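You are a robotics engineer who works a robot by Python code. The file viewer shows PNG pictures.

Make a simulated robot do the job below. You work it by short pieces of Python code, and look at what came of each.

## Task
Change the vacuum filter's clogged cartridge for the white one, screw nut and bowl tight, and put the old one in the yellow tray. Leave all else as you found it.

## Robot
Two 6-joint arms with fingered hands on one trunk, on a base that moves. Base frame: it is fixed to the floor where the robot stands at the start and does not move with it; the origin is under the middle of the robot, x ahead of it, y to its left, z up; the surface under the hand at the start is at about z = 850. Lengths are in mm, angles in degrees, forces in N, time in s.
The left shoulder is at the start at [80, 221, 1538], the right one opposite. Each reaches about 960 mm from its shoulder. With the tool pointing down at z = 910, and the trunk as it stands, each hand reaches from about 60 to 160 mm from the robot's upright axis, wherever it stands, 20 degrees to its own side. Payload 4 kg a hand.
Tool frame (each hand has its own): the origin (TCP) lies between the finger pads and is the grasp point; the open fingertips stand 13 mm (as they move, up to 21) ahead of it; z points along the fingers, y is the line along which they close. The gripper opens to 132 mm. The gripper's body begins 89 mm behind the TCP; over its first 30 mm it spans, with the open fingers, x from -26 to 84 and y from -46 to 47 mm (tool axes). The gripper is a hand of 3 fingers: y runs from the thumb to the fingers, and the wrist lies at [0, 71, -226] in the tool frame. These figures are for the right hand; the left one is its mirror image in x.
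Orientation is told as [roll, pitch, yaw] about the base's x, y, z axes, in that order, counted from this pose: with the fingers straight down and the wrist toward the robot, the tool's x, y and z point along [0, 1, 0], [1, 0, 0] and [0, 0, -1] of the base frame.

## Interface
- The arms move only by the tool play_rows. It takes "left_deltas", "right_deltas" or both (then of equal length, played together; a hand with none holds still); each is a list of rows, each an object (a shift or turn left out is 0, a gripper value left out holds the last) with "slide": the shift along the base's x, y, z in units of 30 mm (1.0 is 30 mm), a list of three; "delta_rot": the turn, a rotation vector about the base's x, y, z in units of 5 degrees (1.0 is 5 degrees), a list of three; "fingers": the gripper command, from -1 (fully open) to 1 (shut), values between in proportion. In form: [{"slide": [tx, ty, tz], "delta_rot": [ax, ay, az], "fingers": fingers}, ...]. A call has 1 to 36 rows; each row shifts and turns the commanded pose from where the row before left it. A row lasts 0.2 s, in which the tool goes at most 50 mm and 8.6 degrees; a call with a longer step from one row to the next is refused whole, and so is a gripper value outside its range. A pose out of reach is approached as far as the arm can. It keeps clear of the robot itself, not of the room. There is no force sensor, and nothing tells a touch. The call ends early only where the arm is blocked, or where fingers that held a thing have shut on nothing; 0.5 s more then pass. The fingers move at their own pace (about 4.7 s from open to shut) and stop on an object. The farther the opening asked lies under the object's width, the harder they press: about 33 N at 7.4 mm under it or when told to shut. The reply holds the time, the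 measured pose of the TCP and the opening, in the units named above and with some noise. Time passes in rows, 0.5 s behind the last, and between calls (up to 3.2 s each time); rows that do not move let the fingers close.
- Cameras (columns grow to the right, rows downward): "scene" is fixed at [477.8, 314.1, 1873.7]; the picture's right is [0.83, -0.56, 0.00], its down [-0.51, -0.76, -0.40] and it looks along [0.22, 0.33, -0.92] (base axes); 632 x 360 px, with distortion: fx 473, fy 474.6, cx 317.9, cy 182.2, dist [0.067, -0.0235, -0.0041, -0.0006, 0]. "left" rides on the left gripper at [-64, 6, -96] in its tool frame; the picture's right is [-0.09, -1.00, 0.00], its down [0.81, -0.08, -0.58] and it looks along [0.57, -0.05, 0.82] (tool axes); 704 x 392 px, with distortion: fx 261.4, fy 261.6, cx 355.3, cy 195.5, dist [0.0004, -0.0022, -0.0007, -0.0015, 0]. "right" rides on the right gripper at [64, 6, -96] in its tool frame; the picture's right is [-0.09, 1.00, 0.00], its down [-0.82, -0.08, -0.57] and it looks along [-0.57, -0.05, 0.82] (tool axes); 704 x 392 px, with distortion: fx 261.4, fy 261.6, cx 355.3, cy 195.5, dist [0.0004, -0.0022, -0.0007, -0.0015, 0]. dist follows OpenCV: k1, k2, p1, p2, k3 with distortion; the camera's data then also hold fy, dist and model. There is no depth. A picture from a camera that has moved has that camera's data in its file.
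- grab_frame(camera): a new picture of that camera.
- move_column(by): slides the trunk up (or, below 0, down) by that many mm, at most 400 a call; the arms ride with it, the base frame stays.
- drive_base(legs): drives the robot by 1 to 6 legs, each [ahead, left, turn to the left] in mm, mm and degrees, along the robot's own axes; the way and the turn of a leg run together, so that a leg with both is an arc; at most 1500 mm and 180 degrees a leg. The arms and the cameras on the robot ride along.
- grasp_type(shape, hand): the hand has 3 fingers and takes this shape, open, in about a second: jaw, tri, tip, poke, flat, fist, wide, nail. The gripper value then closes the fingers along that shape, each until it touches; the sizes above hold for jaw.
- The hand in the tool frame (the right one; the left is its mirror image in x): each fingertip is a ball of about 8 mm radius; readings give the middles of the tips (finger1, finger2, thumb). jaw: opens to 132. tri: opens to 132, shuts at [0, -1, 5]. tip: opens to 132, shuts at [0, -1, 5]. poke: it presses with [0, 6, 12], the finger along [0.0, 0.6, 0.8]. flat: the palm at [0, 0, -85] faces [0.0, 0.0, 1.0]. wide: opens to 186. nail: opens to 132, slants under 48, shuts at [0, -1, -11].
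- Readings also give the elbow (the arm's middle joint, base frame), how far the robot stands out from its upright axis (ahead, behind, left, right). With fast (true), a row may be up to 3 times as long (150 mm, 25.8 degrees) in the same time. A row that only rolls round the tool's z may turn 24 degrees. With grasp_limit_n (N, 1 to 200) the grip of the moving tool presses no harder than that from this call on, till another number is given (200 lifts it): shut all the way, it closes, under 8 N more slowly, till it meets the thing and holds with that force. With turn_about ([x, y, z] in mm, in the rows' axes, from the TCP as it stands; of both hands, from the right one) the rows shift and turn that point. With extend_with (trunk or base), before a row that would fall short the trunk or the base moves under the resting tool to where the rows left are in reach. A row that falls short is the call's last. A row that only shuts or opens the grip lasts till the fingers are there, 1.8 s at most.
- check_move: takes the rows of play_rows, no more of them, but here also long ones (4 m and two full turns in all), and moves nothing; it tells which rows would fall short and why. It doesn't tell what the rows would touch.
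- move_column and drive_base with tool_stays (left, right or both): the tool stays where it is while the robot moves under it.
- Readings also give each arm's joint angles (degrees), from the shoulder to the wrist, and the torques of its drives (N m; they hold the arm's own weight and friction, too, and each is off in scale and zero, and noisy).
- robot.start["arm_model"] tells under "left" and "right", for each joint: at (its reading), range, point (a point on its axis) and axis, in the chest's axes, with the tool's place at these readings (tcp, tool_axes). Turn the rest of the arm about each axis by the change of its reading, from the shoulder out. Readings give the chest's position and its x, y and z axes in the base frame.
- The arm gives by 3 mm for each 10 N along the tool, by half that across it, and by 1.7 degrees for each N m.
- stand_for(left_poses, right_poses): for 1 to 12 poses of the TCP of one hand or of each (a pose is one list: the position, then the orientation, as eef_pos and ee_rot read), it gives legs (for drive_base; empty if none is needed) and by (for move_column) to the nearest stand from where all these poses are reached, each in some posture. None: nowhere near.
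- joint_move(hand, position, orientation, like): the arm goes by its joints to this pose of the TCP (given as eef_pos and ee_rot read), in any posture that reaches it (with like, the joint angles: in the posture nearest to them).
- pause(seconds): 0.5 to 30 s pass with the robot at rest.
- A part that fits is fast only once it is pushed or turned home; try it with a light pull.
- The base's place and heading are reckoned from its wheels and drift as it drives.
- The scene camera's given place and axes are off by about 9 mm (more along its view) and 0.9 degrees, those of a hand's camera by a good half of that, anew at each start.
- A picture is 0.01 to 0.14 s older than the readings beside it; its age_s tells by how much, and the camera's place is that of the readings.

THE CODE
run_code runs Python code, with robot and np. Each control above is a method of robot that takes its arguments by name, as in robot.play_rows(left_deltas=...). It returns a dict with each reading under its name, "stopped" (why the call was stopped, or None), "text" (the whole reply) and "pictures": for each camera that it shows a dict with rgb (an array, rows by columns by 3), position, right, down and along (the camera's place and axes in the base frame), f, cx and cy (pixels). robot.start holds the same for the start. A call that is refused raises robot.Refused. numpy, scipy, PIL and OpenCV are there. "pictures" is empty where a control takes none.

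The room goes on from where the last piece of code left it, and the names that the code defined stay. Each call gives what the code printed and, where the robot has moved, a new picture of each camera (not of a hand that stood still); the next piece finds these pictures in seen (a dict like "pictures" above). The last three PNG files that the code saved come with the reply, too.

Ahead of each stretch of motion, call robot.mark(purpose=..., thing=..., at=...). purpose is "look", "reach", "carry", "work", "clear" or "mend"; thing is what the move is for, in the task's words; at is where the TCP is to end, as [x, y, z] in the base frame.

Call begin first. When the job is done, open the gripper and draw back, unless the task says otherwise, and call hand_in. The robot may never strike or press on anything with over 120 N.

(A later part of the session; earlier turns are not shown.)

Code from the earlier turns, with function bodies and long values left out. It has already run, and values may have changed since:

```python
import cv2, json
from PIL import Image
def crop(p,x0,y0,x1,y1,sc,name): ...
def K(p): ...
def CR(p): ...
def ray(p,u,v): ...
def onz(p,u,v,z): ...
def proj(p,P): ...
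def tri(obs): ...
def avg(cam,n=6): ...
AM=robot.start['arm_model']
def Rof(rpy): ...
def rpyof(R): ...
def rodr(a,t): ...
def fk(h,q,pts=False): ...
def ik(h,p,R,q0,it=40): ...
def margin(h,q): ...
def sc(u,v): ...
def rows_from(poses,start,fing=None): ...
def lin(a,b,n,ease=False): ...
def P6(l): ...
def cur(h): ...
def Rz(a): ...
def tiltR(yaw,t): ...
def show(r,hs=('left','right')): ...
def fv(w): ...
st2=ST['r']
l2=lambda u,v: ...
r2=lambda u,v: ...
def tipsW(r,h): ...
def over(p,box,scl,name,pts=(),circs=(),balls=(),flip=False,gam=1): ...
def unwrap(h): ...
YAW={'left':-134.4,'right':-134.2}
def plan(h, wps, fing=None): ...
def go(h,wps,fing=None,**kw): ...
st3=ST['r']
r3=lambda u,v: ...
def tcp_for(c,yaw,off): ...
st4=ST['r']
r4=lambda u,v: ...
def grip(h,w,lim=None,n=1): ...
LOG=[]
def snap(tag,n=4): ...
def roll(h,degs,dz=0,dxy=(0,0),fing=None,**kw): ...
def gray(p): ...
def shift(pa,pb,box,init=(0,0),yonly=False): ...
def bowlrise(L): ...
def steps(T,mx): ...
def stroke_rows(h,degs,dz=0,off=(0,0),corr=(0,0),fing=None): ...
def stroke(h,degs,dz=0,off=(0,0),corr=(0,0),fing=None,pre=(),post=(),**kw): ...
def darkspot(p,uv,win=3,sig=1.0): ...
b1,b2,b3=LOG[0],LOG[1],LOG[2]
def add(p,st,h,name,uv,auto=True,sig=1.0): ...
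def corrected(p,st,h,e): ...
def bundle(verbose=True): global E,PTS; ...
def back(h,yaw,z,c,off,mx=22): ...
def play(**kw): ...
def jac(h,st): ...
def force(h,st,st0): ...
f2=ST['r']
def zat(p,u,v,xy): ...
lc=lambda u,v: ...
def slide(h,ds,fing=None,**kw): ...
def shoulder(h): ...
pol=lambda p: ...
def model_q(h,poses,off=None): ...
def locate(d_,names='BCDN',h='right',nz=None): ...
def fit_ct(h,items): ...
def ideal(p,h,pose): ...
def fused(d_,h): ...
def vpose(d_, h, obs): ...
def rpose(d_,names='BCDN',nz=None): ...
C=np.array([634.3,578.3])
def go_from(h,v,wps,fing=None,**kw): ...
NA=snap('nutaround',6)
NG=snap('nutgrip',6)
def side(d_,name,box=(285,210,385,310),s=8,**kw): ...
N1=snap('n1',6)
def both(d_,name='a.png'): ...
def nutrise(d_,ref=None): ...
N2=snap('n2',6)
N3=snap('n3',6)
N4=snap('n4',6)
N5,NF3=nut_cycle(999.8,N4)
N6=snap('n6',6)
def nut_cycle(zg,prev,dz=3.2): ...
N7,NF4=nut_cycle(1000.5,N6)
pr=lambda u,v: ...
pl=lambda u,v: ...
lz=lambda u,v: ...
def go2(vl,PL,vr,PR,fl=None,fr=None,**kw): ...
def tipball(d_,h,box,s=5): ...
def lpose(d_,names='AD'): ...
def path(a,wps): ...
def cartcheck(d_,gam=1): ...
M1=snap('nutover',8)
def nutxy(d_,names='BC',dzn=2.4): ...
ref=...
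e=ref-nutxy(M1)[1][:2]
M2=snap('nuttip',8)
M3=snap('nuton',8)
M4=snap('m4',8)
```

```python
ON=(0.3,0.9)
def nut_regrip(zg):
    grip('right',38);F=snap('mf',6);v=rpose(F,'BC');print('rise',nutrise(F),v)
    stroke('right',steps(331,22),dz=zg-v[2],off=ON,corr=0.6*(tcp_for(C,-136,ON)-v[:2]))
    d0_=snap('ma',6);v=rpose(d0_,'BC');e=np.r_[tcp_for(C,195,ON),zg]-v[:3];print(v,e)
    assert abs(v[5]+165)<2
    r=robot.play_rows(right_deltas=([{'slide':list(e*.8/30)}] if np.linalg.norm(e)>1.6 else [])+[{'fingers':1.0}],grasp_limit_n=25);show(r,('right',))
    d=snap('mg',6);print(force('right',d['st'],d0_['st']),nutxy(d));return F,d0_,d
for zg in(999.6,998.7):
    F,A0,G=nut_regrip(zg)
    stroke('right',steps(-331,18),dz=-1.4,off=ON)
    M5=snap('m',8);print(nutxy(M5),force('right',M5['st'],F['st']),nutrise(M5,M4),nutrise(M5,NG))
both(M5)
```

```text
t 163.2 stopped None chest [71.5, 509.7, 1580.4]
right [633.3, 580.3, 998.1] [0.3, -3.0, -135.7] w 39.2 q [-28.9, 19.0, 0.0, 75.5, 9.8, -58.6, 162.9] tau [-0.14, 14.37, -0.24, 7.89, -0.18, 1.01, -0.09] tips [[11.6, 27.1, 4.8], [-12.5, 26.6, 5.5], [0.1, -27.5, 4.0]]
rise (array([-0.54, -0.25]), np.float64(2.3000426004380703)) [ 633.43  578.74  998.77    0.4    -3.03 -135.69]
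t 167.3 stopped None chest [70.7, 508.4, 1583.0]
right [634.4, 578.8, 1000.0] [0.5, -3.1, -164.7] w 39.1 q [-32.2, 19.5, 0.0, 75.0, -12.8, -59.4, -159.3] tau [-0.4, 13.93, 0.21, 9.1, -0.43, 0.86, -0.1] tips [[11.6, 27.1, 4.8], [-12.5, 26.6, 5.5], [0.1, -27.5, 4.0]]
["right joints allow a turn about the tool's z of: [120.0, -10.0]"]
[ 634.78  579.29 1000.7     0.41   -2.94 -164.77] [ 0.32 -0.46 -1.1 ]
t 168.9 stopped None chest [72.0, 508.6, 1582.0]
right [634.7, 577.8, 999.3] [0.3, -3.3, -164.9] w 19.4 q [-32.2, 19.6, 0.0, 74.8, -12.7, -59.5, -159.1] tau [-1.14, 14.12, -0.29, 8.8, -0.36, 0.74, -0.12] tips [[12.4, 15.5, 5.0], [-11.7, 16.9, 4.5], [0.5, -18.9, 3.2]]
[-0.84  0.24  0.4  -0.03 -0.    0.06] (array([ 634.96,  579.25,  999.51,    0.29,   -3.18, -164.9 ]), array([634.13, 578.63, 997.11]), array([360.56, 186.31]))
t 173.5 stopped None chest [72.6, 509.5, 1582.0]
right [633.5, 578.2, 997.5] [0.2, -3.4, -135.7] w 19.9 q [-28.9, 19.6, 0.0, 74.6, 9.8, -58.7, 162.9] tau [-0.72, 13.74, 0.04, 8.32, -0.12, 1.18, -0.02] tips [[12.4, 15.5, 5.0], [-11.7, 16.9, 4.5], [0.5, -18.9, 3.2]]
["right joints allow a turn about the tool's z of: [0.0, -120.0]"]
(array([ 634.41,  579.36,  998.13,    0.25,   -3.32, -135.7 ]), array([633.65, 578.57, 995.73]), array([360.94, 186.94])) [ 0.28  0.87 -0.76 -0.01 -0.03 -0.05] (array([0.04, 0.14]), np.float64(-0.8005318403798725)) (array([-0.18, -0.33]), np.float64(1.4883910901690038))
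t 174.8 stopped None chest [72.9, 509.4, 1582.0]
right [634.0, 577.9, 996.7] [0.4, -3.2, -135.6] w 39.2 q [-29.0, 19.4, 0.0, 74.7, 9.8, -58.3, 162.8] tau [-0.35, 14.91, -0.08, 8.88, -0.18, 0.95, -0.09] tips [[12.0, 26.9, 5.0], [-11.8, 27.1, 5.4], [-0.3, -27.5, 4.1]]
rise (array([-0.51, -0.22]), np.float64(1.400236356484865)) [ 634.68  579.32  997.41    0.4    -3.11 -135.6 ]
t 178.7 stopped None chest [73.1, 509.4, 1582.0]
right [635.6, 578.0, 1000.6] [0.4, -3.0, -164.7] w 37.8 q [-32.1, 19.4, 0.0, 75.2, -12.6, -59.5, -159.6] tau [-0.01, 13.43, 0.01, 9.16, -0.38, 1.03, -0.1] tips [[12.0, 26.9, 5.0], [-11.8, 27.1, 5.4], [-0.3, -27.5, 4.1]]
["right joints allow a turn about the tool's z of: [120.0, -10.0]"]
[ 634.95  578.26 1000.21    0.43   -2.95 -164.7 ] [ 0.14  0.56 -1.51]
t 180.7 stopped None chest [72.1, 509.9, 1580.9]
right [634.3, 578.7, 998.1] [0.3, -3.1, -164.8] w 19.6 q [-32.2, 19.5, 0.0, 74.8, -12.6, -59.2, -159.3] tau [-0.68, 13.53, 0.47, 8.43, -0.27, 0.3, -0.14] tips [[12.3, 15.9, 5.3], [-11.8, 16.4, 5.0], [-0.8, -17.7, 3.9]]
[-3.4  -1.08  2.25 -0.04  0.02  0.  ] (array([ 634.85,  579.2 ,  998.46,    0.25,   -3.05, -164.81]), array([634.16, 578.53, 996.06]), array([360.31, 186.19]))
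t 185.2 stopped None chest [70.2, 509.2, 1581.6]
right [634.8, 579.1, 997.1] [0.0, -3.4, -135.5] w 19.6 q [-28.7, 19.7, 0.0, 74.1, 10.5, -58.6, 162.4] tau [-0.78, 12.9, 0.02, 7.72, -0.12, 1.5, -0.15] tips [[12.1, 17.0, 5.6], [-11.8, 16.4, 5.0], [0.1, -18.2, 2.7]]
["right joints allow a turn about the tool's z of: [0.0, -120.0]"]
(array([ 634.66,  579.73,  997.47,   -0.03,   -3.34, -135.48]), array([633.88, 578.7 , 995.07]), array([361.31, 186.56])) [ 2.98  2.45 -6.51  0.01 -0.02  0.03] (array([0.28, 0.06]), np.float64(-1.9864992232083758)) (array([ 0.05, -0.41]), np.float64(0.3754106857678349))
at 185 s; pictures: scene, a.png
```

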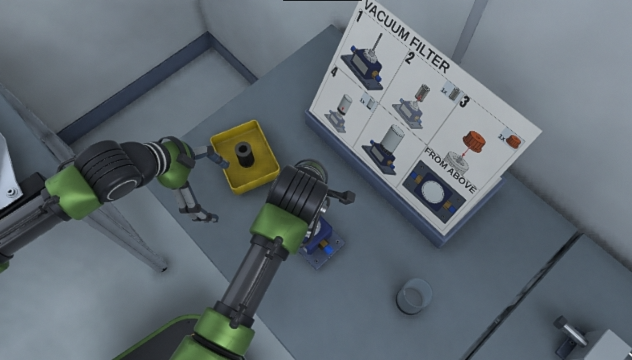

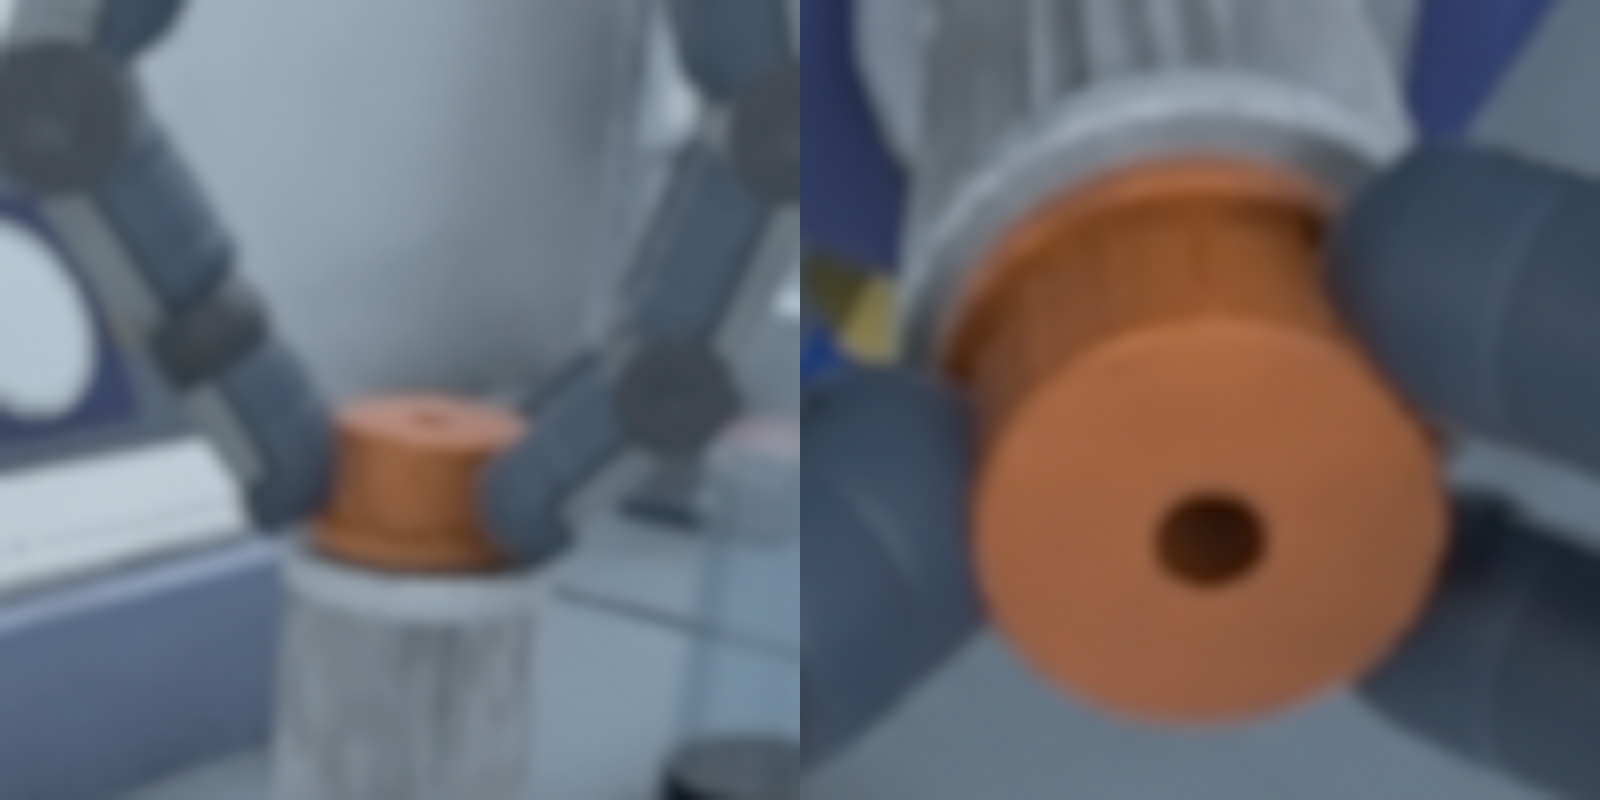

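```python
IDX=[0,1,3,4,5,6]
def regress(h,q):
    m=AM[h];R=np.eye(3);t=np.zeros(3);P=[];A=[];Rs=[]
    for i in IDX:
        a=np.array(m['axis'][i]);p=np.array(m['point'][i]);P.append((R@p+t)/1000);A.append(R@a)
        Ri=rodr(a/np.linalg.norm(a),np.radians(q[i]-m['at'][i]));t=t+R@(p-Ri@p);R=R@Ri;Rs.append(R)
    Y=np.zeros((6,30));g=np.array([0,0,9.81])
    for i in range(6):
        Y[i,24+i]=1
        for j in range(i,6):
            Y[i,4*j]=A[i]@np.cross(P[j]-P[i],g)
            for k in range(3):Y[i,4*j+1+k]=A[i]@np.cross(Rs[j][:,k],g)
    return Y
free=[robot.start,st2,st3,st4,f2]+[d_['st'] for d_ in LOG if d_['st']['right_gripper_width']>60 or 35<d_['st']['right_gripper_width']<47.5 or d_['tag'] in('b5','bdown','nutup','oldhover','oldgrip','whitehover','whiteover','whitehome','nutover','nuttip')]
SG=np.array([.5,.6,.4,.11,.1,.06])
Y=np.vstack([regress('right',s_['right_joint angles'])/SG[:,None] for s_ in free]);tt_=np.concatenate([np.array(s_['right_joint torques'])[IDX]/SG for s_ in free])
pri=np.r_[np.tile([1/3,1/.3,1/.3,1/.3],6),1/np.array([1,1,1,.2,.2,.1])]
TH=np.linalg.lstsq(np.r_[Y,np.diag(pri)],np.r_[tt_,np.zeros(30)],rcond=None)[0];print(len(free),((Y@TH-tt_).reshape(-1,6)*SG).std(0))
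def wrench(st):
    dt=np.array(st['right_joint torques'])[IDX]-regress('right',st['right_joint angles'])@TH
    J=jac('right',st);W=1/SG;pr_=1/np.array([20,20,20,.1,.1,2])
    return np.linalg.lstsq(np.r_[J*W[:,None],np.diag(pr_)],np.r_[dt*W,np.zeros(6)],rcond=None)[0]
for d_ in(b1,b2,b3,N1,N2,N3,N4,N5,N6,M3,M4,M5):print(d_['tag'],wrench(d_['st']))
F,A0,G=nut_regrip(998.0);strip=[G]
for k in range(3):
    stroke('right',steps(-331/3,14),dz=-0.35,off=ON);d=snap('mt',6);w=wrench(d['st']);strip.append(d);print('wrench',w,'lag',(d['st']['right_ee_rot'][2]-YAW['right']+180)%360-180)
    if w[5]<-0.25:break
def strips(L,name='a.png',box=(320,130,400,215),s=5):
    Image.fromarray(np.hstack([over(d_['R'],box,s,None,gam=.8) for d_ in L])).save(name)
strips(strip)
```

```text
33 [0.45 0.5  0.34 0.08 0.08 0.04]
b1 [2.   1.05 2.32 0.01 0.03 0.09]
b2 [ 0.28  6.78  2.74 -0.02 -0.01  0.13]
b3 [-0.16  0.69  3.14  0.03 -0.   -0.01]
n1 [ 1.12  1.55  0.21 -0.01 -0.    0.15]
n2 [-1.58 -0.37  4.45  0.01  0.01  0.05]
n3 [ 1.5  -4.39  5.87  0.04 -0.    0.11]
n4 [2.4  2.29 2.52 0.03 0.   0.07]
n [-1.74 -0.46  1.84 -0.03 -0.01 -0.09]
n6 [-3.06 -1.55  8.52  0.01  0.   -0.07]
nuton [-0.16  1.93 -2.99 -0.01  0.01 -0.07]
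m4 [-1.68  2.4  -2.83  0.01  0.02  0.07]
m [ 2.87  2.25 -5.02  0.01 -0.01  0.05]
t 186.5 stopped None chest [71.3, 509.0, 1583.0]
right [634.0, 578.7, 995.6] [0.4, -3.2, -135.5] w 40.0 q [-28.9, 19.5, 0.0, 74.2, 9.9, -58.0, 162.6] tau [-0.2, 14.55, -0.01, 8.34, -0.18, 0.96, -0.08] tips [[12.1, 26.7, 5.5], [-11.7, 28.1, 4.9], [-0.1, -27.2, 4.5]]
rise (array([-0.49, -0.26]), np.float64(0.2570128311950948)) [ 635.16  579.8   996.01    0.42   -3.1  -135.51]
t 190.6 stopped None chest [71.3, 509.2, 1583.0]
right [635.5, 578.5, 998.2] [0.5, -2.8, -164.7] w 39.7 q [-32.2, 19.5, 0.0, 74.4, -12.9, -58.8, -159.2] tau [-0.01, 13.92, -0.44, 8.3, -0.34, 0.91, -0.04] tips [[12.1, 26.7, 5.5], [-12.7, 26.9, 4.9], [-0.1, -27.2, 4.5]]
["right joints allow a turn about the tool's z of: [110.0, -10.0]"]
[ 635.46  579.53  998.03    0.48   -2.81 -164.7 ] [-0.37 -0.71 -0.03]
t 192.3 stopped None chest [71.8, 509.4, 1583.0]
right [635.6, 578.8, 997.8] [0.5, -3.0, -164.9] w 19.8 q [-32.2, 19.7, 0.0, 74.2, -12.8, -59.0, -159.2] tau [-0.15, 13.59, 0.11, 8.62, -0.49, 0.72, -0.15] tips [[12.2, 16.9, 5.1], [-12.6, 16.1, 5.2], [0.2, -16.7, 2.9]]
[-0.9  -0.89  1.09 -0.01 -0.02  0.06] (array([ 635.47,  579.83,  997.49,    0.47,   -3.06, -164.85]), array([634.04, 578.85, 995.09]), array([362.06, 185.81]))
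t 194.6 stopped None chest [73.6, 510.1, 1583.5]
right [635.5, 576.5, 996.3] [0.3, -2.8, 84.9] w 19.5 q [-34.6, 38.2, 0.0, 44.1, -28.5, -106.5, -51.7] tau [-1.98, 19.26, -0.11, 7.25, 0.08, -0.49, -0.32] tips [[12.2, 16.9, 5.1], [-12.6, 16.1, 5.2], [-1.4, -18.2, 3.2]]
["right joints allow a turn about the tool's z of: [230.0, -120.0]"]
wrench [-3.94  1.75  2.76  0.01  0.03 -0.19] lag 0.23333333333357587
t 196.9 stopped None chest [72.8, 508.7, 1581.8]
right [631.7, 576.9, 996.7] [0.0, -2.7, -25.3] w 19.1 q [-25.4, 37.5, 0.0, 45.3, 29.5, -105.8, 53.8] tau [0.27, 21.24, -0.22, 9.19, 0.23, 0.37, -0.17] tips [[12.2, 16.9, 5.1], [-12.6, 16.1, 5.2], [0.0, -17.4, 4.2]]
["right joints allow a turn about the tool's z of: [110.0, -230.0]"]
wrench [ 1.57 -0.44  4.01  0.02  0.01  0.07] lag 0.3666666666668732
t 199.2 stopped None chest [72.4, 508.7, 1581.8]
right [633.7, 579.3, 996.6] [0.0, -3.3, -135.6] w 18.7 q [-28.8, 19.5, 0.0, 74.5, 10.2, -58.5, 162.8] tau [-0.03, 16.56, 0.17, 10.38, -0.62, 1.55, -0.21] tips [[12.2, 16.9, 5.1], [-12.6, 16.1, 5.2], [0.0, -17.4, 4.2]]
["right joints allow a turn about the tool's z of: [0.0, -120.0]"]
wrench [ 2.28 -0.47  3.02 -0.03 -0.03 -0.07] lag 0.40000000000023306
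at 199 s; pictures: scene, a.png
```

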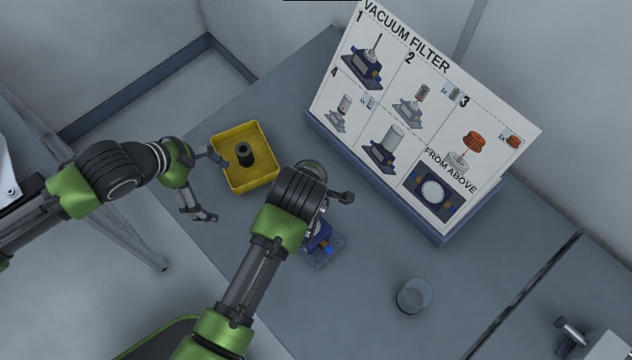

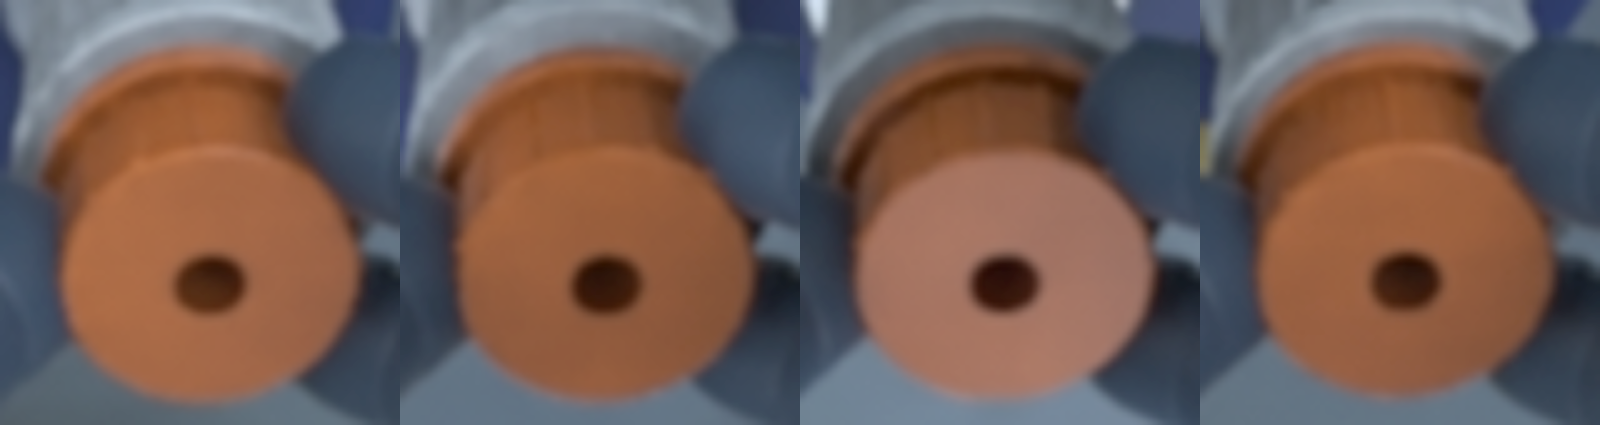

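```python
F,A0,G=nut_regrip(997.0);strip=[G];print(wrench(G['st']))
def tighten(deg,dz,off,mx=10):
    stroke('right',steps(-deg,mx),dz=dz,off=off);d=snap('mt',6);w=wrench(d['st']);strip.append(d);lag=(d['st']['right_ee_rot'][2]-YAW['right']+180)%360-180;print('   YAW',YAW['right'],'wrench',w,'lag',round(lag,2));return w[5],lag
for deg in(60,40,25,25):
    tq,lag=tighten(deg,-deg/360,ON)
    if tq<-0.25:break
strips(strip,s=4)
```

```text
t 200.3 stopped None chest [71.3, 508.6, 1582.5]
right [634.1, 579.3, 998.6] [0.1, -3.2, -135.5] w 36.8 q [-28.8, 19.5, 0.0, 74.7, 10.2, -58.6, 162.7] tau [-0.88, 13.73, 0.82, 7.76, -0.26, 0.96, -0.05] tips [[11.9, 26.9, 6.4], [-11.8, 26.9, 4.8], [-0.1, -27.7, 3.8]]
rise (array([-0.52, -0.06]), np.float64(-0.4887326012738031)) [ 634.45  579.78  998.47    0.13   -3.15 -135.55]
t 204.4 stopped None chest [71.3, 508.7, 1582.5]
right [636.1, 578.5, 995.2] [0.3, -3.1, -164.7] w 36.9 q [-32.1, 19.6, 0.0, 74.2, -12.6, -58.7, -159.3] tau [-0.11, 13.53, -0.2, 9.08, -0.34, 0.8, -0.06] tips [[11.9, 26.9, 6.4], [-11.8, 26.9, 4.8], [-0.1, -27.7, 3.8]]
["right joints allow a turn about the tool's z of: [110.0, -10.0]"]
[ 635.22  579.23  995.84    0.25   -3.11 -164.72] [-0.13 -0.41  1.16]
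t 205.8 stopped None chest [71.6, 508.7, 1582.5]
right [635.8, 577.8, 995.7] [0.4, -3.1, -164.7] w 20.7 q [-32.1, 19.7, 0.0, 74.0, -12.6, -58.8, -159.4] tau [-1.2, 14.99, -0.33, 8.59, -0.38, 0.86, -0.09] tips [[11.5, 16.8, 4.7], [-12.4, 17.0, 4.9], [-0.2, -18.3, 2.9]]
[-0.02  0.66  0.75 -0.07 -0.    0.07] (array([ 635.59,  578.91,  995.8 ,    0.33,   -3.08, -164.73]), array([633.75, 579.14, 993.4 ]), array([362.44, 188.19]))
[-0.73  0.36  1.18 -0.03  0.01  0.06]
t 207.7 stopped None chest [71.8, 508.3, 1582.6]
right [635.6, 576.9, 994.3] [0.4, -3.2, 135.3] w 20.5 q [-35.9, 27.7, 0.0, 61.6, -36.5, -84.6, -96.7] tau [-1.92, 17.13, -0.63, 7.81, -0.29, 0.35, -0.09] tips [[11.9, 16.1, 5.3], [-11.5, 15.7, 4.9], [-0.2, -18.3, 2.9]]
["right joints allow a turn about the tool's z of: [70.0, -60.0]"]
   YAW 134.99999999999977 wrench [-2.1   1.7   1.23 -0.02  0.02 -0.04] lag 0.3
t 209.3 stopped None chest [71.7, 508.7, 1582.5]
right [633.7, 576.0, 995.9] [0.3, -3.2, 95.2] w 20.2 q [-35.1, 36.1, 0.0, 47.5, -31.7, -102.6, -61.3] tau [-0.17, 21.38, 0.42, 8.8, -0.83, 0.59, 0.04] tips [[11.9, 16.1, 5.3], [-11.5, 15.7, 4.9], [-0.2, -18.3, 2.9]]
["right joints allow a turn about the tool's z of: [60.0, -100.0]"]
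   YAW 94.99999999999977 wrench [ 1.46  1.14  3.06  0.03  0.04 -0.01] lag 0.2
t 210.6 stopped None chest [71.2, 508.2, 1582.5]
right [633.2, 576.3, 996.0] [0.6, -2.9, 70.6] w 19.6 q [-33.5, 41.8, 0.0, 37.2, -21.8, -109.2, -38.2] tau [0.28, 23.45, -0.04, 8.77, -0.86, 1.03, 0.39] tips [[11.9, 16.1, 5.3], [-11.5, 15.7, 4.9], [0.0, -18.5, 3.9]]
["right joints allow a turn about the tool's z of: [210.0, -130.0]"]
   YAW 69.99999999999977 wrench [ 4.35  1.77  1.67  0.01  0.02 -0.21] lag 0.6
t 211.7 stopped None chest [71.6, 508.8, 1582.5]
right [631.9, 576.8, 995.1] [0.3, -2.8, 46.0] w 19.6 q [-31.5, 45.4, 0.0, 30.5, -8.6, -112.1, -14.4] tau [0.56, 23.22, 0.0, 8.48, -0.7, 0.44, 0.4] tips [[11.9, 16.1, 5.3], [-11.5, 15.7, 4.9], [0.0, -18.5, 3.9]]
["right joints allow a turn about the tool's z of: [190.0, -160.0]"]
   YAW 44.99999999999977 wrench [ 2.86  0.17  2.94 -0.01  0.   -0.38] lag 1.0
at 212 s; pictures: scene, right, a.png
```

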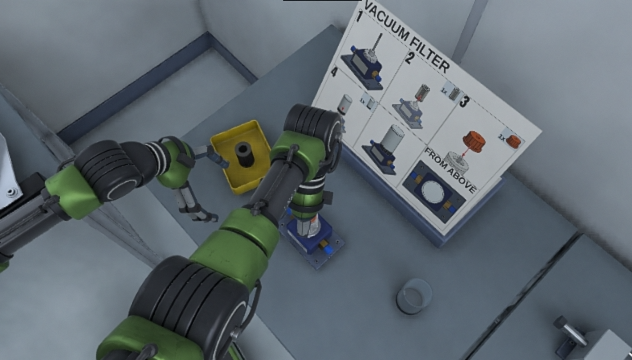

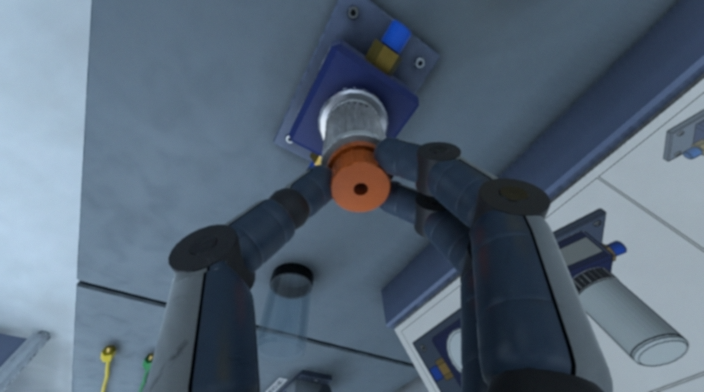

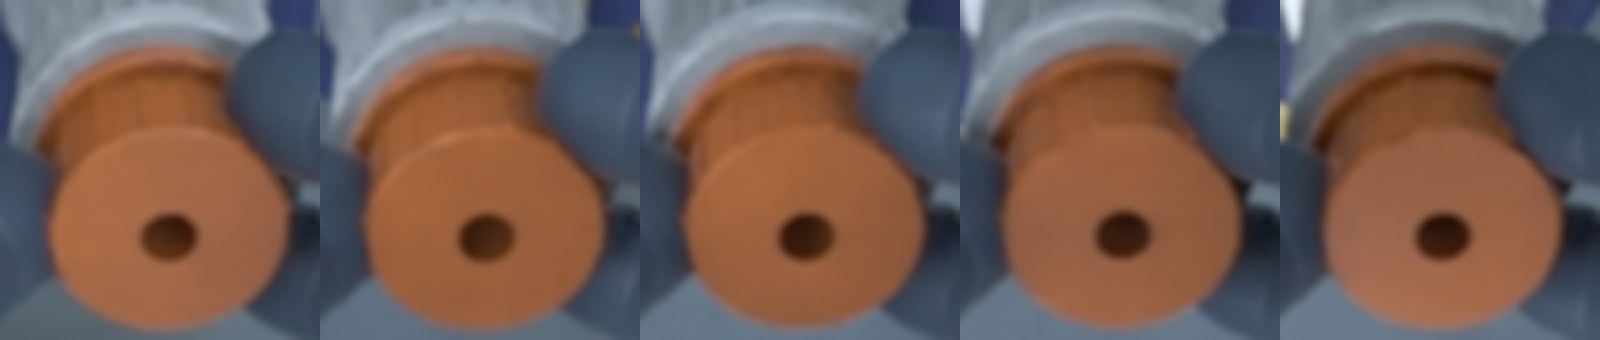

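```python
tighten(15,-0.2,ON,6);tighten(15,0,ON,6)
def facets(L,name='a.png'):
    ims=[]
    for d_ in L:
        g=d_['R']['rgb'][138:172,330:385,0].astype(np.float32);g=cv2.resize(g,None,fx=8,fy=8,interpolation=cv2.INTER_CUBIC)
        ims.append(np.clip(128+9*(g-cv2.GaussianBlur(g,(0,0),sigmaX=18,sigmaY=1)),0,255).astype(np.uint8))
    while len(ims)%3:ims.append(ims[0]*0)
    Image.fromarray(np.vstack([np.hstack(ims[i:i+3]) for i in range(0,len(ims),3)])).save(name)
facets(strip[1:]);both(strip[-1],'b.png')
```

```text
t 212.9 stopped None chest [71.7, 509.1, 1582.5]
right [631.8, 577.0, 995.1] [0.4, -2.8, 31.0] w 19.6 q [-30.0, 45.9, 0.0, 29.5, 0.2, -112.5, -0.3] tau [1.11, 21.97, -0.04, 8.68, -0.66, 0.27, 0.37] tips [[11.9, 16.1, 5.3], [-11.5, 15.7, 4.9], [0.0, -18.5, 3.9]]
["right joints allow a turn about the tool's z of: [170.0, -170.0]"]
   YAW 29.999999999999773 wrench [ 2.39 -1.05  2.81  0.01  0.   -0.33] lag 1.0
t 214.1 stopped None chest [71.6, 509.6, 1582.9]
right [632.4, 576.2, 996.1] [0.2, -3.1, 16.0] w 19.5 q [-28.7, 44.7, 0.0, 31.9, 9.0, -112.4, 14.2] tau [0.72, 20.5, -0.03, 8.05, -0.49, 0.29, 0.26] tips [[11.9, 16.1, 5.3], [-11.5, 15.7, 4.9], [0.7, -18.0, 3.3]]
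["right joints allow a turn about the tool's z of: [150.0, -190.0]"]
   YAW 14.999999999999773 wrench [ 1.71 -1.19  1.09 -0.01 -0.01 -0.23] lag 1.0
at 214 s; pictures: scene, right, a.png, b.png
```

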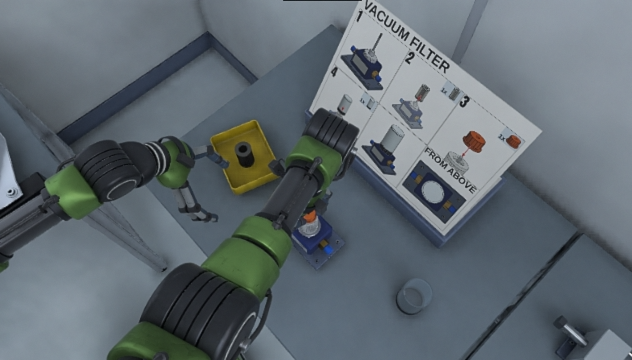

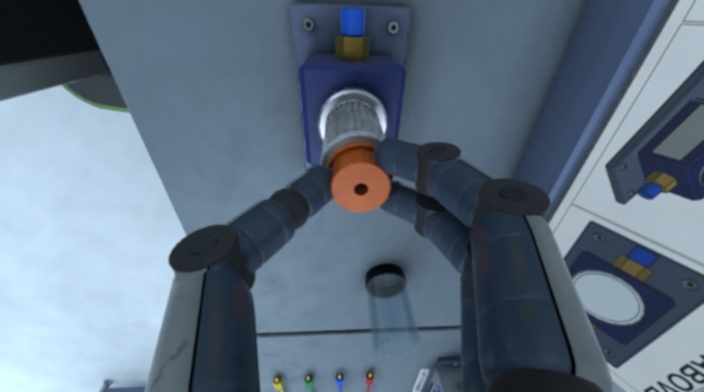

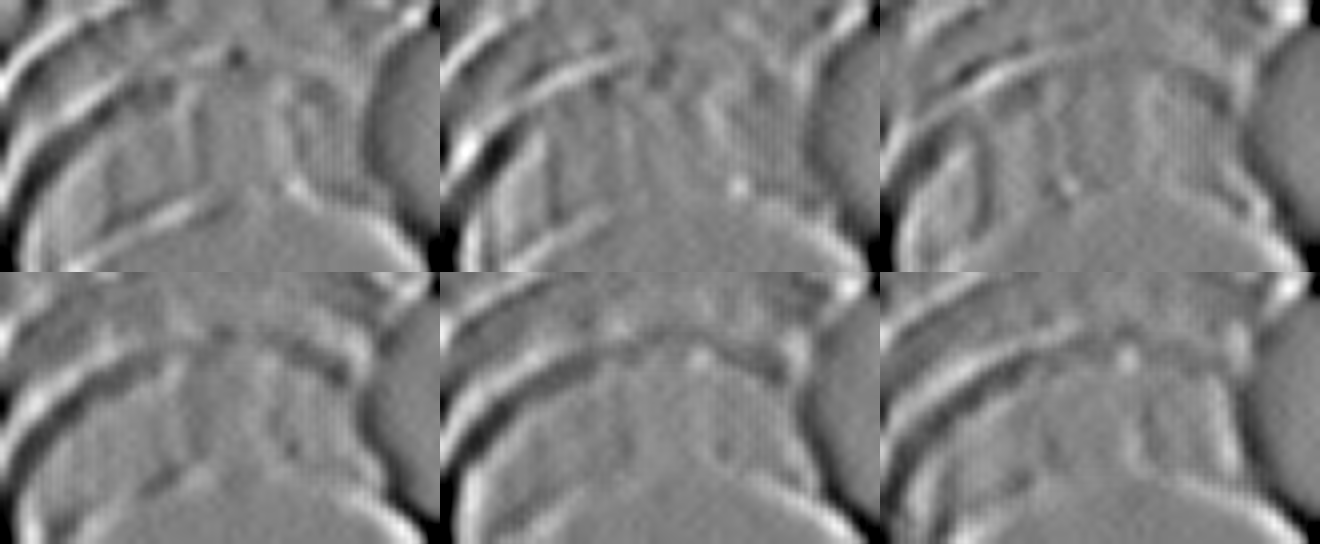

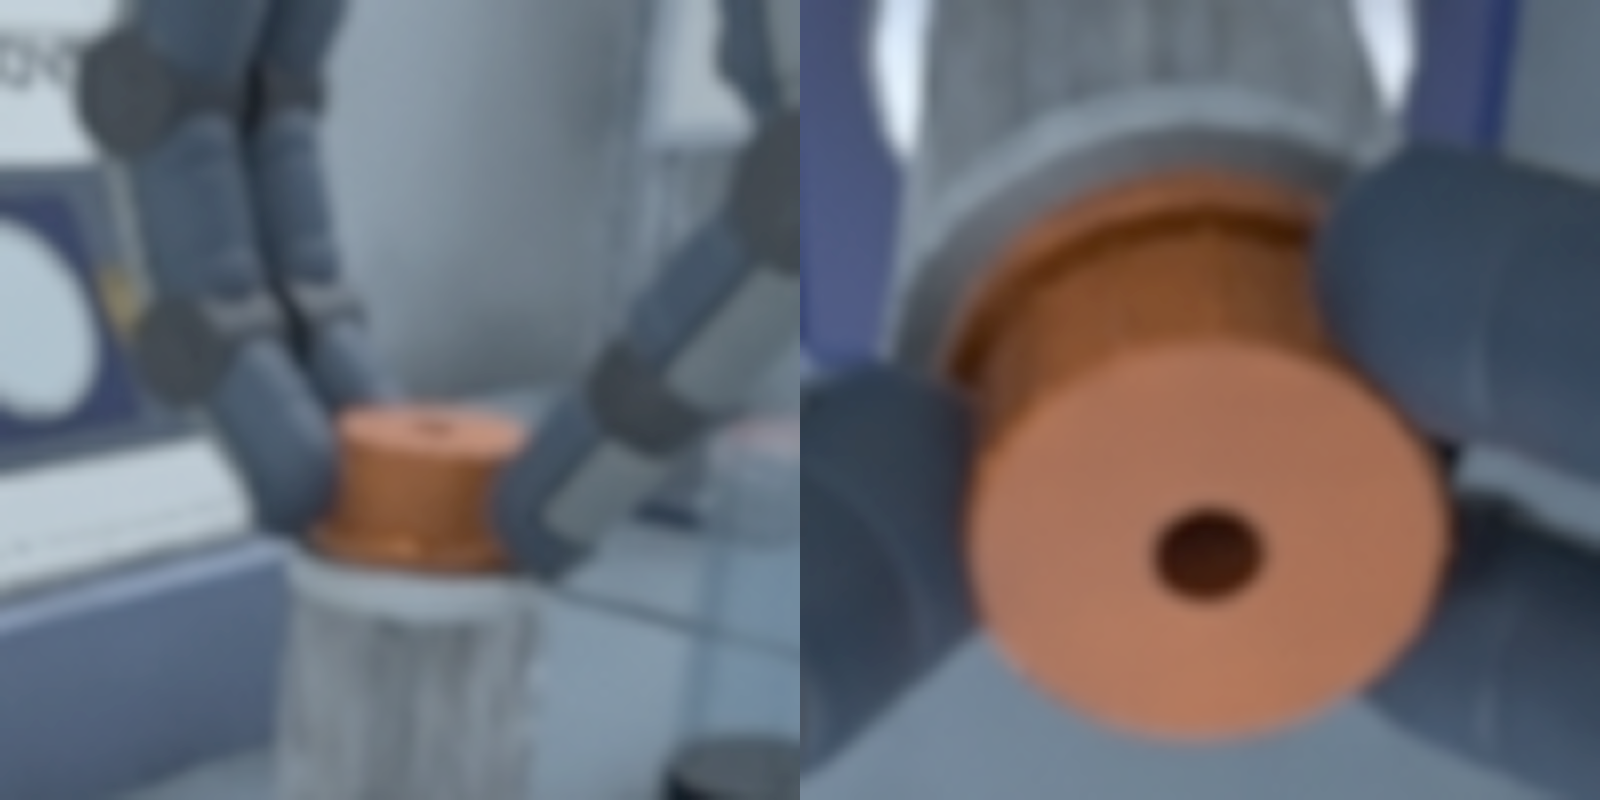

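```python
from scipy.ndimage import map_coordinates,gaussian_filter1d
def unwrap_nut(d_):
    p=ideal(d_['R'],'right',[0,0,0,0.3,-3.1,0]);uv=darkspot(d_['R'],(361,187),6,3);c=onz(p,*uv,-1.2)
    th=np.arange(-70,25,.5);zz=np.arange(-10.5,-1.5,.25)
    # tool x = world y at yaw 0, tool y = world x
    P=np.array([[c+[13.5*np.sin(np.radians(t)),13.5*np.cos(np.radians(t)),z] for t in th] for z in zz]).reshape(-1,3)
    uv=proj(p,P);g=d_['R']['rgb'].astype(float).sum(2)
    im=map_coordinates(g,[uv[:,1],uv[:,0]],order=3).reshape(len(zz),len(th));return th,np.log(im)
rows_=[]
for d_ in strip:
    th,im=unwrap_nut(d_);hp=gaussian_filter1d(im,2,axis=1,order=1);hp-=gaussian_filter1d(hp,14,axis=1);pr_=hp.mean(0);en=pr_**2
    print(d_['st']['right_ee_rot'][2],[(per,round(abs(z_)/en.sum(),2),round(np.angle(z_)*per/2/np.pi,1)) for per in(15,18,20,22.5) for z_ in[(en*np.exp(2j*np.pi*th/per)).sum()]])
    rows_+= [np.clip(128+hp/np.abs(pr_).max()*110,0,255),np.tile(np.clip(128+pr_/np.abs(pr_).max()*160,0,255),(8,1)),np.zeros((2,len(th)))]
Image.fromarray(cv2.resize(np.vstack(rows_).astype(np.uint8),None,fx=5,fy=3,interpolation=cv2.INTER_LINEAR)).save('a.png')
```

```text
-164.7 [(15, np.float64(0.11), np.float64(4.9)), (18, np.float64(0.16), np.float64(6.5)), (20, np.float64(0.31), np.float64(8.9)), (22.5, np.float64(0.37), np.float64(-8.8))]
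135.3 [(15, np.float64(0.15), np.float64(2.9)), (18, np.float64(0.12), np.float64(-4.3)), (20, np.float64(0.23), np.float64(-5.3)), (22.5, np.float64(0.26), np.float64(-5.3))]
95.2 [(15, np.float64(0.04), np.float64(5.4)), (18, np.float64(0.13), np.float64(7.0)), (20, np.float64(0.19), np.float64(-8.2)), (22.5, np.float64(0.18), np.float64(-4.9))]
70.6 [(15, np.float64(0.06), np.float64(4.0)), (18, np.float64(0.29), np.float64(7.2)), (20, np.float64(0.27), np.float64(-8.8)), (22.5, np.float64(0.22), np.float64(-5.6))]
46.0 [(15, np.float64(0.29), np.float64(-6.9)), (18, np.float64(0.26), np.float64(5.6)), (20, np.float64(0.31), np.float64(-9.1)), (22.5, np.float64(0.26), np.float64(-5.3))]
31.0 [(15, np.float64(0.2), np.float64(-5.4)), (18, np.float64(0.36), np.float64(5.6)), (20, np.float64(0.29), np.float64(-8.5)), (22.5, np.float64(0.19), np.float64(-2.7))]
16.0 [(15, np.float64(0.15), np.float64(-6.3)), (18, np.float64(0.1), np.float64(8.3)), (20, np.float64(0.18), np.float64(9.2)), (22.5, np.float64(0.12), np.float64(9.6))]
at 214 s; pictures: a.png
```

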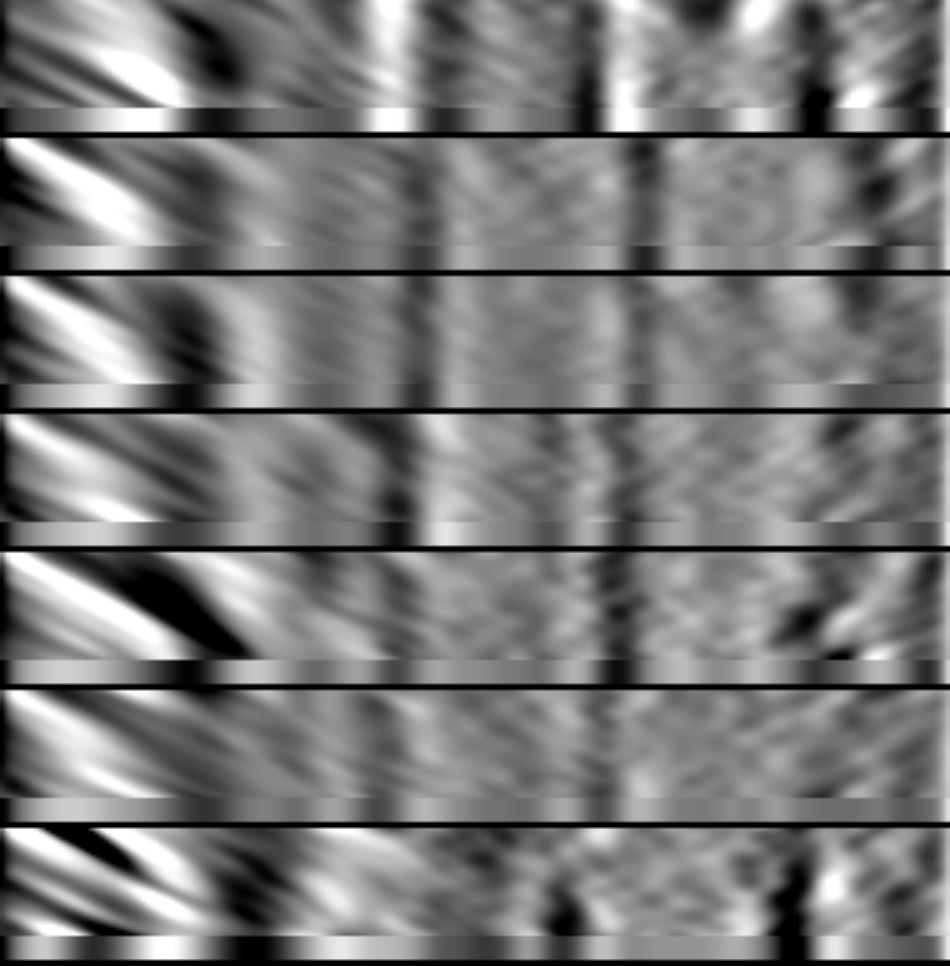

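```python
L_=[NA,F,A0]+strip[1:]
ims=[]
for d_ in L_:
    s_=shift(F['L'],d_['L'],(290,100,405,168));M=np.float32([[1,0,-s_[0]],[0,1,-s_[1]]])
    im=cv2.warpAffine(d_['L']['rgb'],M,(704,392),flags=cv2.INTER_CUBIC)
    ims.append(over({'rgb':im},(312,180,354,270),4,None,flip=True))
    print(d_['tag'],s_,shift(F['L'],d_['L'],(322,200,348,230),s_)-s_,nutrise(d_,F)[1])
Image.fromarray(np.hstack(ims)).save('a.png')
Image.fromarray(np.hstack([over(d_['R'],(315,85,405,215),5,None,gam=.7) for d_ in(NG,strip[4],strip[-1])])).save('b.png')
```

```text
nutaround [0.52 0.06] [ 0.72 -3.4 ] 0.5074329381195567
mf [-0.  0.] [-0.  0.] 1.8484625617230516e-10
ma [-0.08 -0.16] [ 0.02 -0.94] 0.24957452434404365
mt [ 0.1  -0.15] [0.13 0.35] 0.16627202345979528
mt [-0.1   0.03] [ 0.02 -1.  ] -0.030553969908106993
mt [ 0.07 -0.17] [0.2  0.75] -0.04264144932267055
mt [-0.16 -0.06] [0.1  0.79] -0.3333156257189887
mt [-0.27 -0.02] [0.08 1.5 ] -0.32647401979862384
mt [-0.11  0.03] [0.65 2.35] -0.6084850461411343
at 214 s; pictures: a.png, b.png
```

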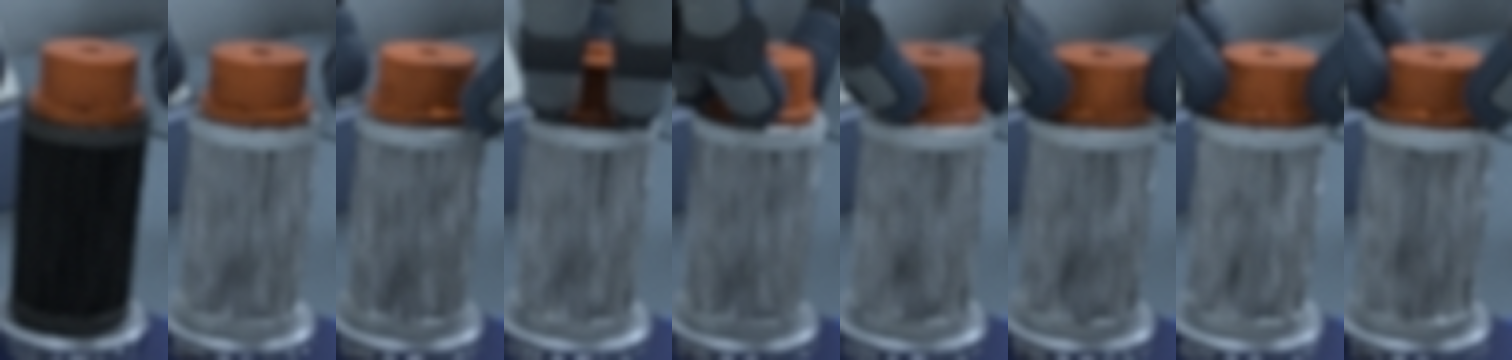

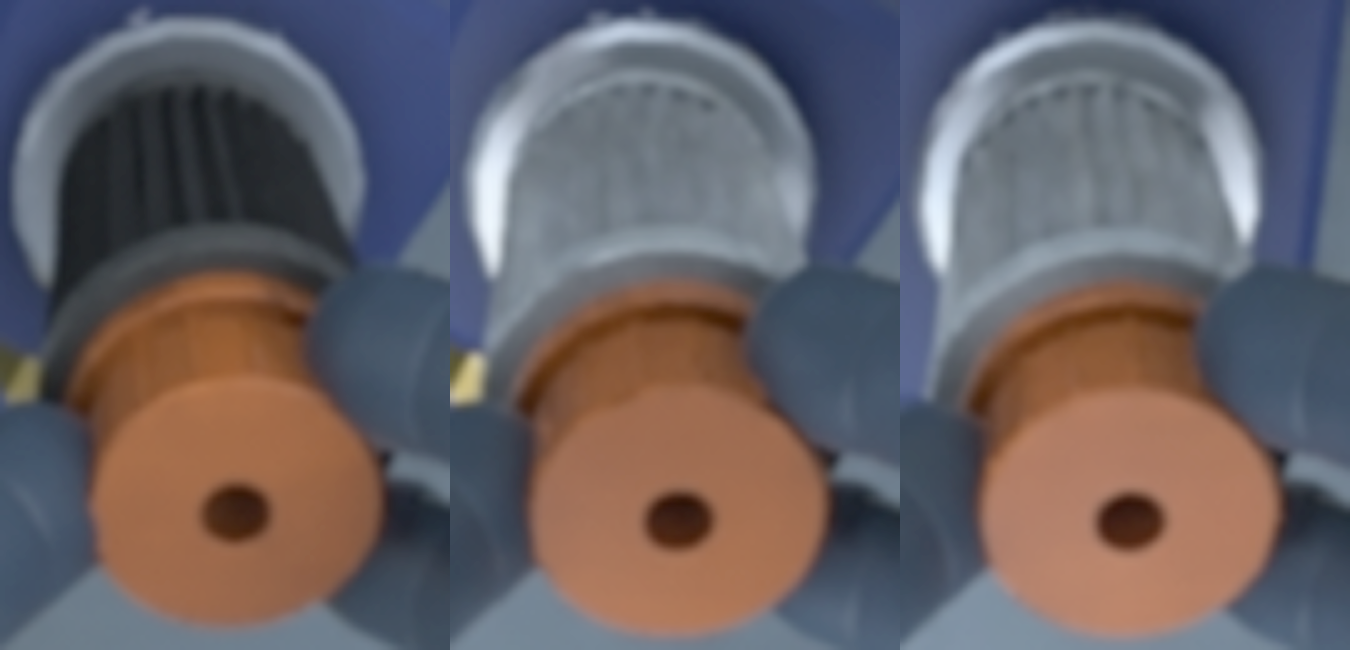

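```python
def facetplot(L,name='a.png'):
    rows_=[]
    for d_ in L:
        th,im=unwrap_nut(d_);hp=gaussian_filter1d(im,2,axis=1,order=1);hp-=gaussian_filter1d(hp,14,axis=1);pr_=hp.mean(0);m_=np.abs(pr_[60:175]).max()
        rows_+= [np.clip(128+hp/m_*80,0,255),np.tile(np.clip(128+pr_/m_*120,0,255),(8,1)),np.zeros((2,len(th)))]
    Image.fromarray(cv2.resize(np.vstack(rows_).astype(np.uint8),None,fx=5,fy=3,interpolation=cv2.INTER_LINEAR)).save(name)
strip[-1]['R']=avg('right',20)
tighten(34,-0.4,ON,8);strip[-1]['R']=avg('right',20)
facetplot(strip[-5:])
```

```text
t 215.8 stopped None chest [71.3, 511.3, 1581.6]
right [634.0, 582.3, 996.3] [0.4, -3.0, -18.2] w 18.8 q [-26.1, 39.2, 0.0, 42.1, 26.7, -107.0, 46.9] tau [3.42, 16.72, 0.23, 7.72, -1.33, -0.61, 0.82] tips [[11.8, 12.8, 3.6], [-10.8, 18.2, 5.0], [0.7, -18.0, 3.3]]
["right joints allow a turn about the tool's z of: [120.0, -220.0]"]
   YAW -19.000000000000227 wrench [-0.45 -8.01  2.2  -0.   -0.02 -0.25] lag 0.8
at 216 s; pictures: scene, right, a.png
```

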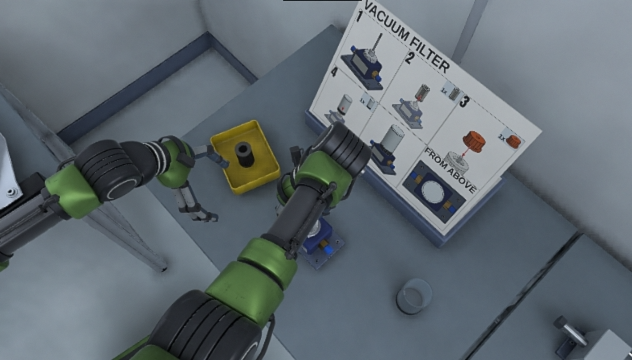

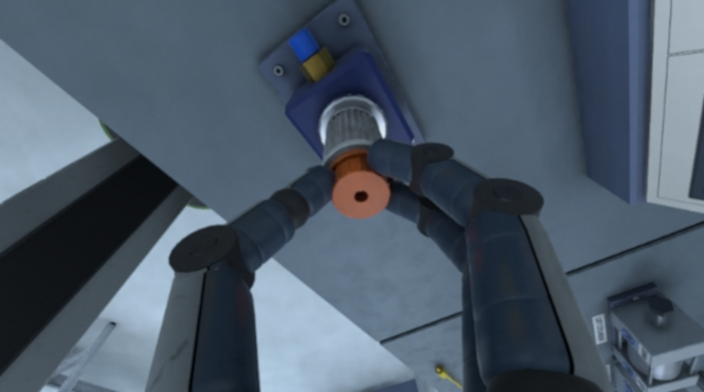

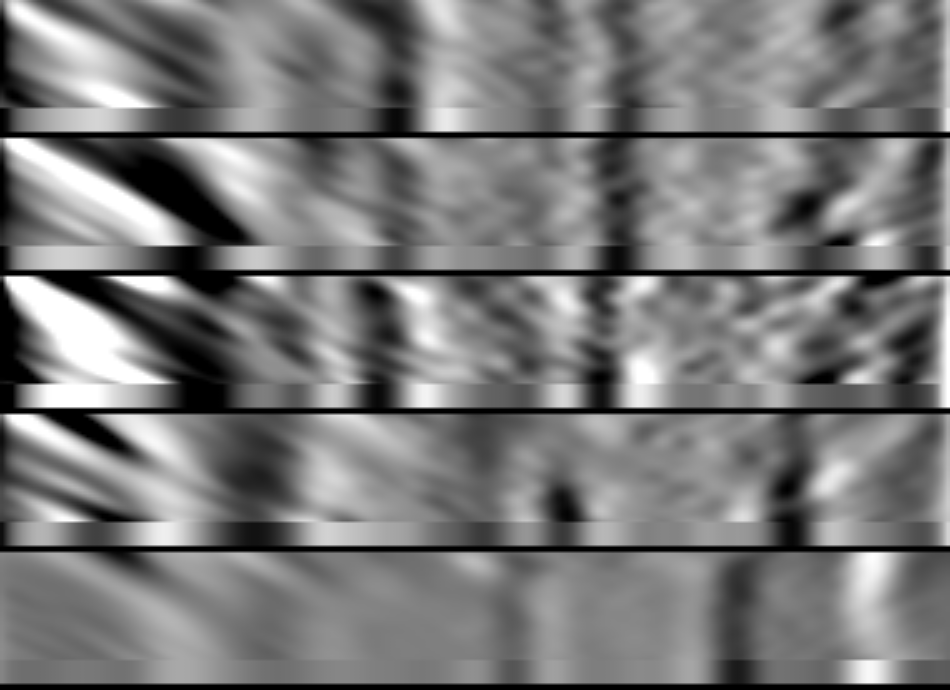

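```python
both(strip[-1],'b.png');SL=strip[-1];strip0=list(strip)
grip('right',38);F=snap('mf',12);v=rpose(F,'AD');print(v)
y0=YAW['right']
stroke('right',steps(170-y0,22),dz=996.8-v[2],off=ON,corr=0.7*(tcp_for(C,y0,ON)-v[:2]))
d0_=snap('ma',12);v=rpose(d0_,'BC');e=np.r_[tcp_for(C,170,ON),996.8]-v[:3];print(v,e)
r=robot.play_rows(right_deltas=([{'slide':list(e*.8/30)}] if np.linalg.norm(e)>1.4 else [])+[{'fingers':1.0}],grasp_limit_n=35);show(r,('right',))
G=snap('mg',12);print(wrench(G['st']),nutxy(G));strip=[G]
for k in range(2):
    tighten(9,0,ON,4);strip[-1]['R']=avg('right',12);print(darkspot(strip[-1]['R'],(361,187),8,3))
facetplot([SL,F,d0_]+strip);strips(strip,'c.png')
```

```text
t 217.0 stopped None chest [71.0, 510.1, 1581.9]
right [632.6, 577.1, 995.9] [0.3, -3.1, -18.7] w 39.6 q [-25.9, 38.8, 0.0, 42.7, 26.7, -107.2, 47.5] tau [-1.36, 18.2, -0.31, 7.43, 0.03, 0.19, -0.09] tips [[12.5, 26.5, 5.3], [-11.9, 25.8, 4.9], [0.2, -28.9, 3.9]]
[633.97 578.07 995.8    0.26  -3.13 -18.72]
t 219.6 stopped None chest [70.5, 510.0, 1581.9]
right [635.7, 577.8, 999.8] [0.4, -3.1, 170.3] w 39.1 q [-34.4, 21.9, 0.0, 71.0, -27.5, -67.5, -130.4] tau [-0.06, 14.41, 0.0, 8.82, -0.5, 0.78, -0.01] tips [[12.5, 26.5, 5.3], [-11.9, 25.8, 4.9], [-0.2, -27.9, 3.6]]
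["right joints allow a turn about the tool's z of: [90.0, -30.0]"]
[635.49 578.68 999.14   0.27  -3.06 170.37] [-0.25 -0.24 -2.34]
t 222.1 stopped None chest [71.0, 510.0, 1582.4]
right [633.7, 578.7, 996.3] [0.3, -3.4, 170.4] w 21.4 q [-34.4, 22.0, 0.0, 70.6, -27.3, -67.3, -130.2] tau [1.16, 15.13, -0.04, 9.34, -1.42, 0.99, -0.32] tips [[11.8, 14.1, 5.2], [-12.5, 14.5, 5.0], [0.6, -19.5, 2.8]]
[ 2.29 -2.29  1.09  0.01 -0.01  0.11] (array([634.05, 579.  , 995.64,   0.28,  -3.32, 170.37]), array([634.49, 579.24, 993.24]), array([357.69, 187.94]))
t 223.3 stopped None chest [70.8, 509.7, 1582.4]
right [634.8, 576.6, 996.3] [0.7, -3.4, 161.9] w 21.4 q [-35.0, 23.3, 0.0, 68.5, -31.0, -71.4, -121.6] tau [0.44, 16.66, 0.42, 8.94, -1.23, 0.86, 0.2] tips [[11.8, 14.1, 5.2], [-12.4, 15.8, 4.8], [0.0, -19.0, 2.0]]
["right joints allow a turn about the tool's z of: [90.0, -40.0]"]
   YAW 161.0 wrench [ 2.21 -0.59  1.05 -0.03 -0.01 -0.34] lag 0.9
[358.44 189.94]
t 224.4 stopped None chest [70.4, 509.3, 1581.6]
right [633.3, 574.5, 995.6] [0.5, -3.4, 153.1] w 21.4 q [-35.4, 24.3, 0.0, 66.8, -33.6, -75.6, -113.0] tau [-0.75, 19.09, -0.51, 9.31, -0.82, 1.86, 0.82] tips [[11.6, 14.8, 4.5], [-12.4, 15.8, 4.8], [0.2, -18.0, 1.6]]
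["right joints allow a turn about the tool's z of: [80.0, -50.0]"]
   YAW 152.0 wrench [ 5.65  3.83 -1.02 -0.04 -0.01 -0.46] lag 1.1
[358.44 194.06]
at 224 s; pictures: scene, right, b.png, a.png, c.png
```

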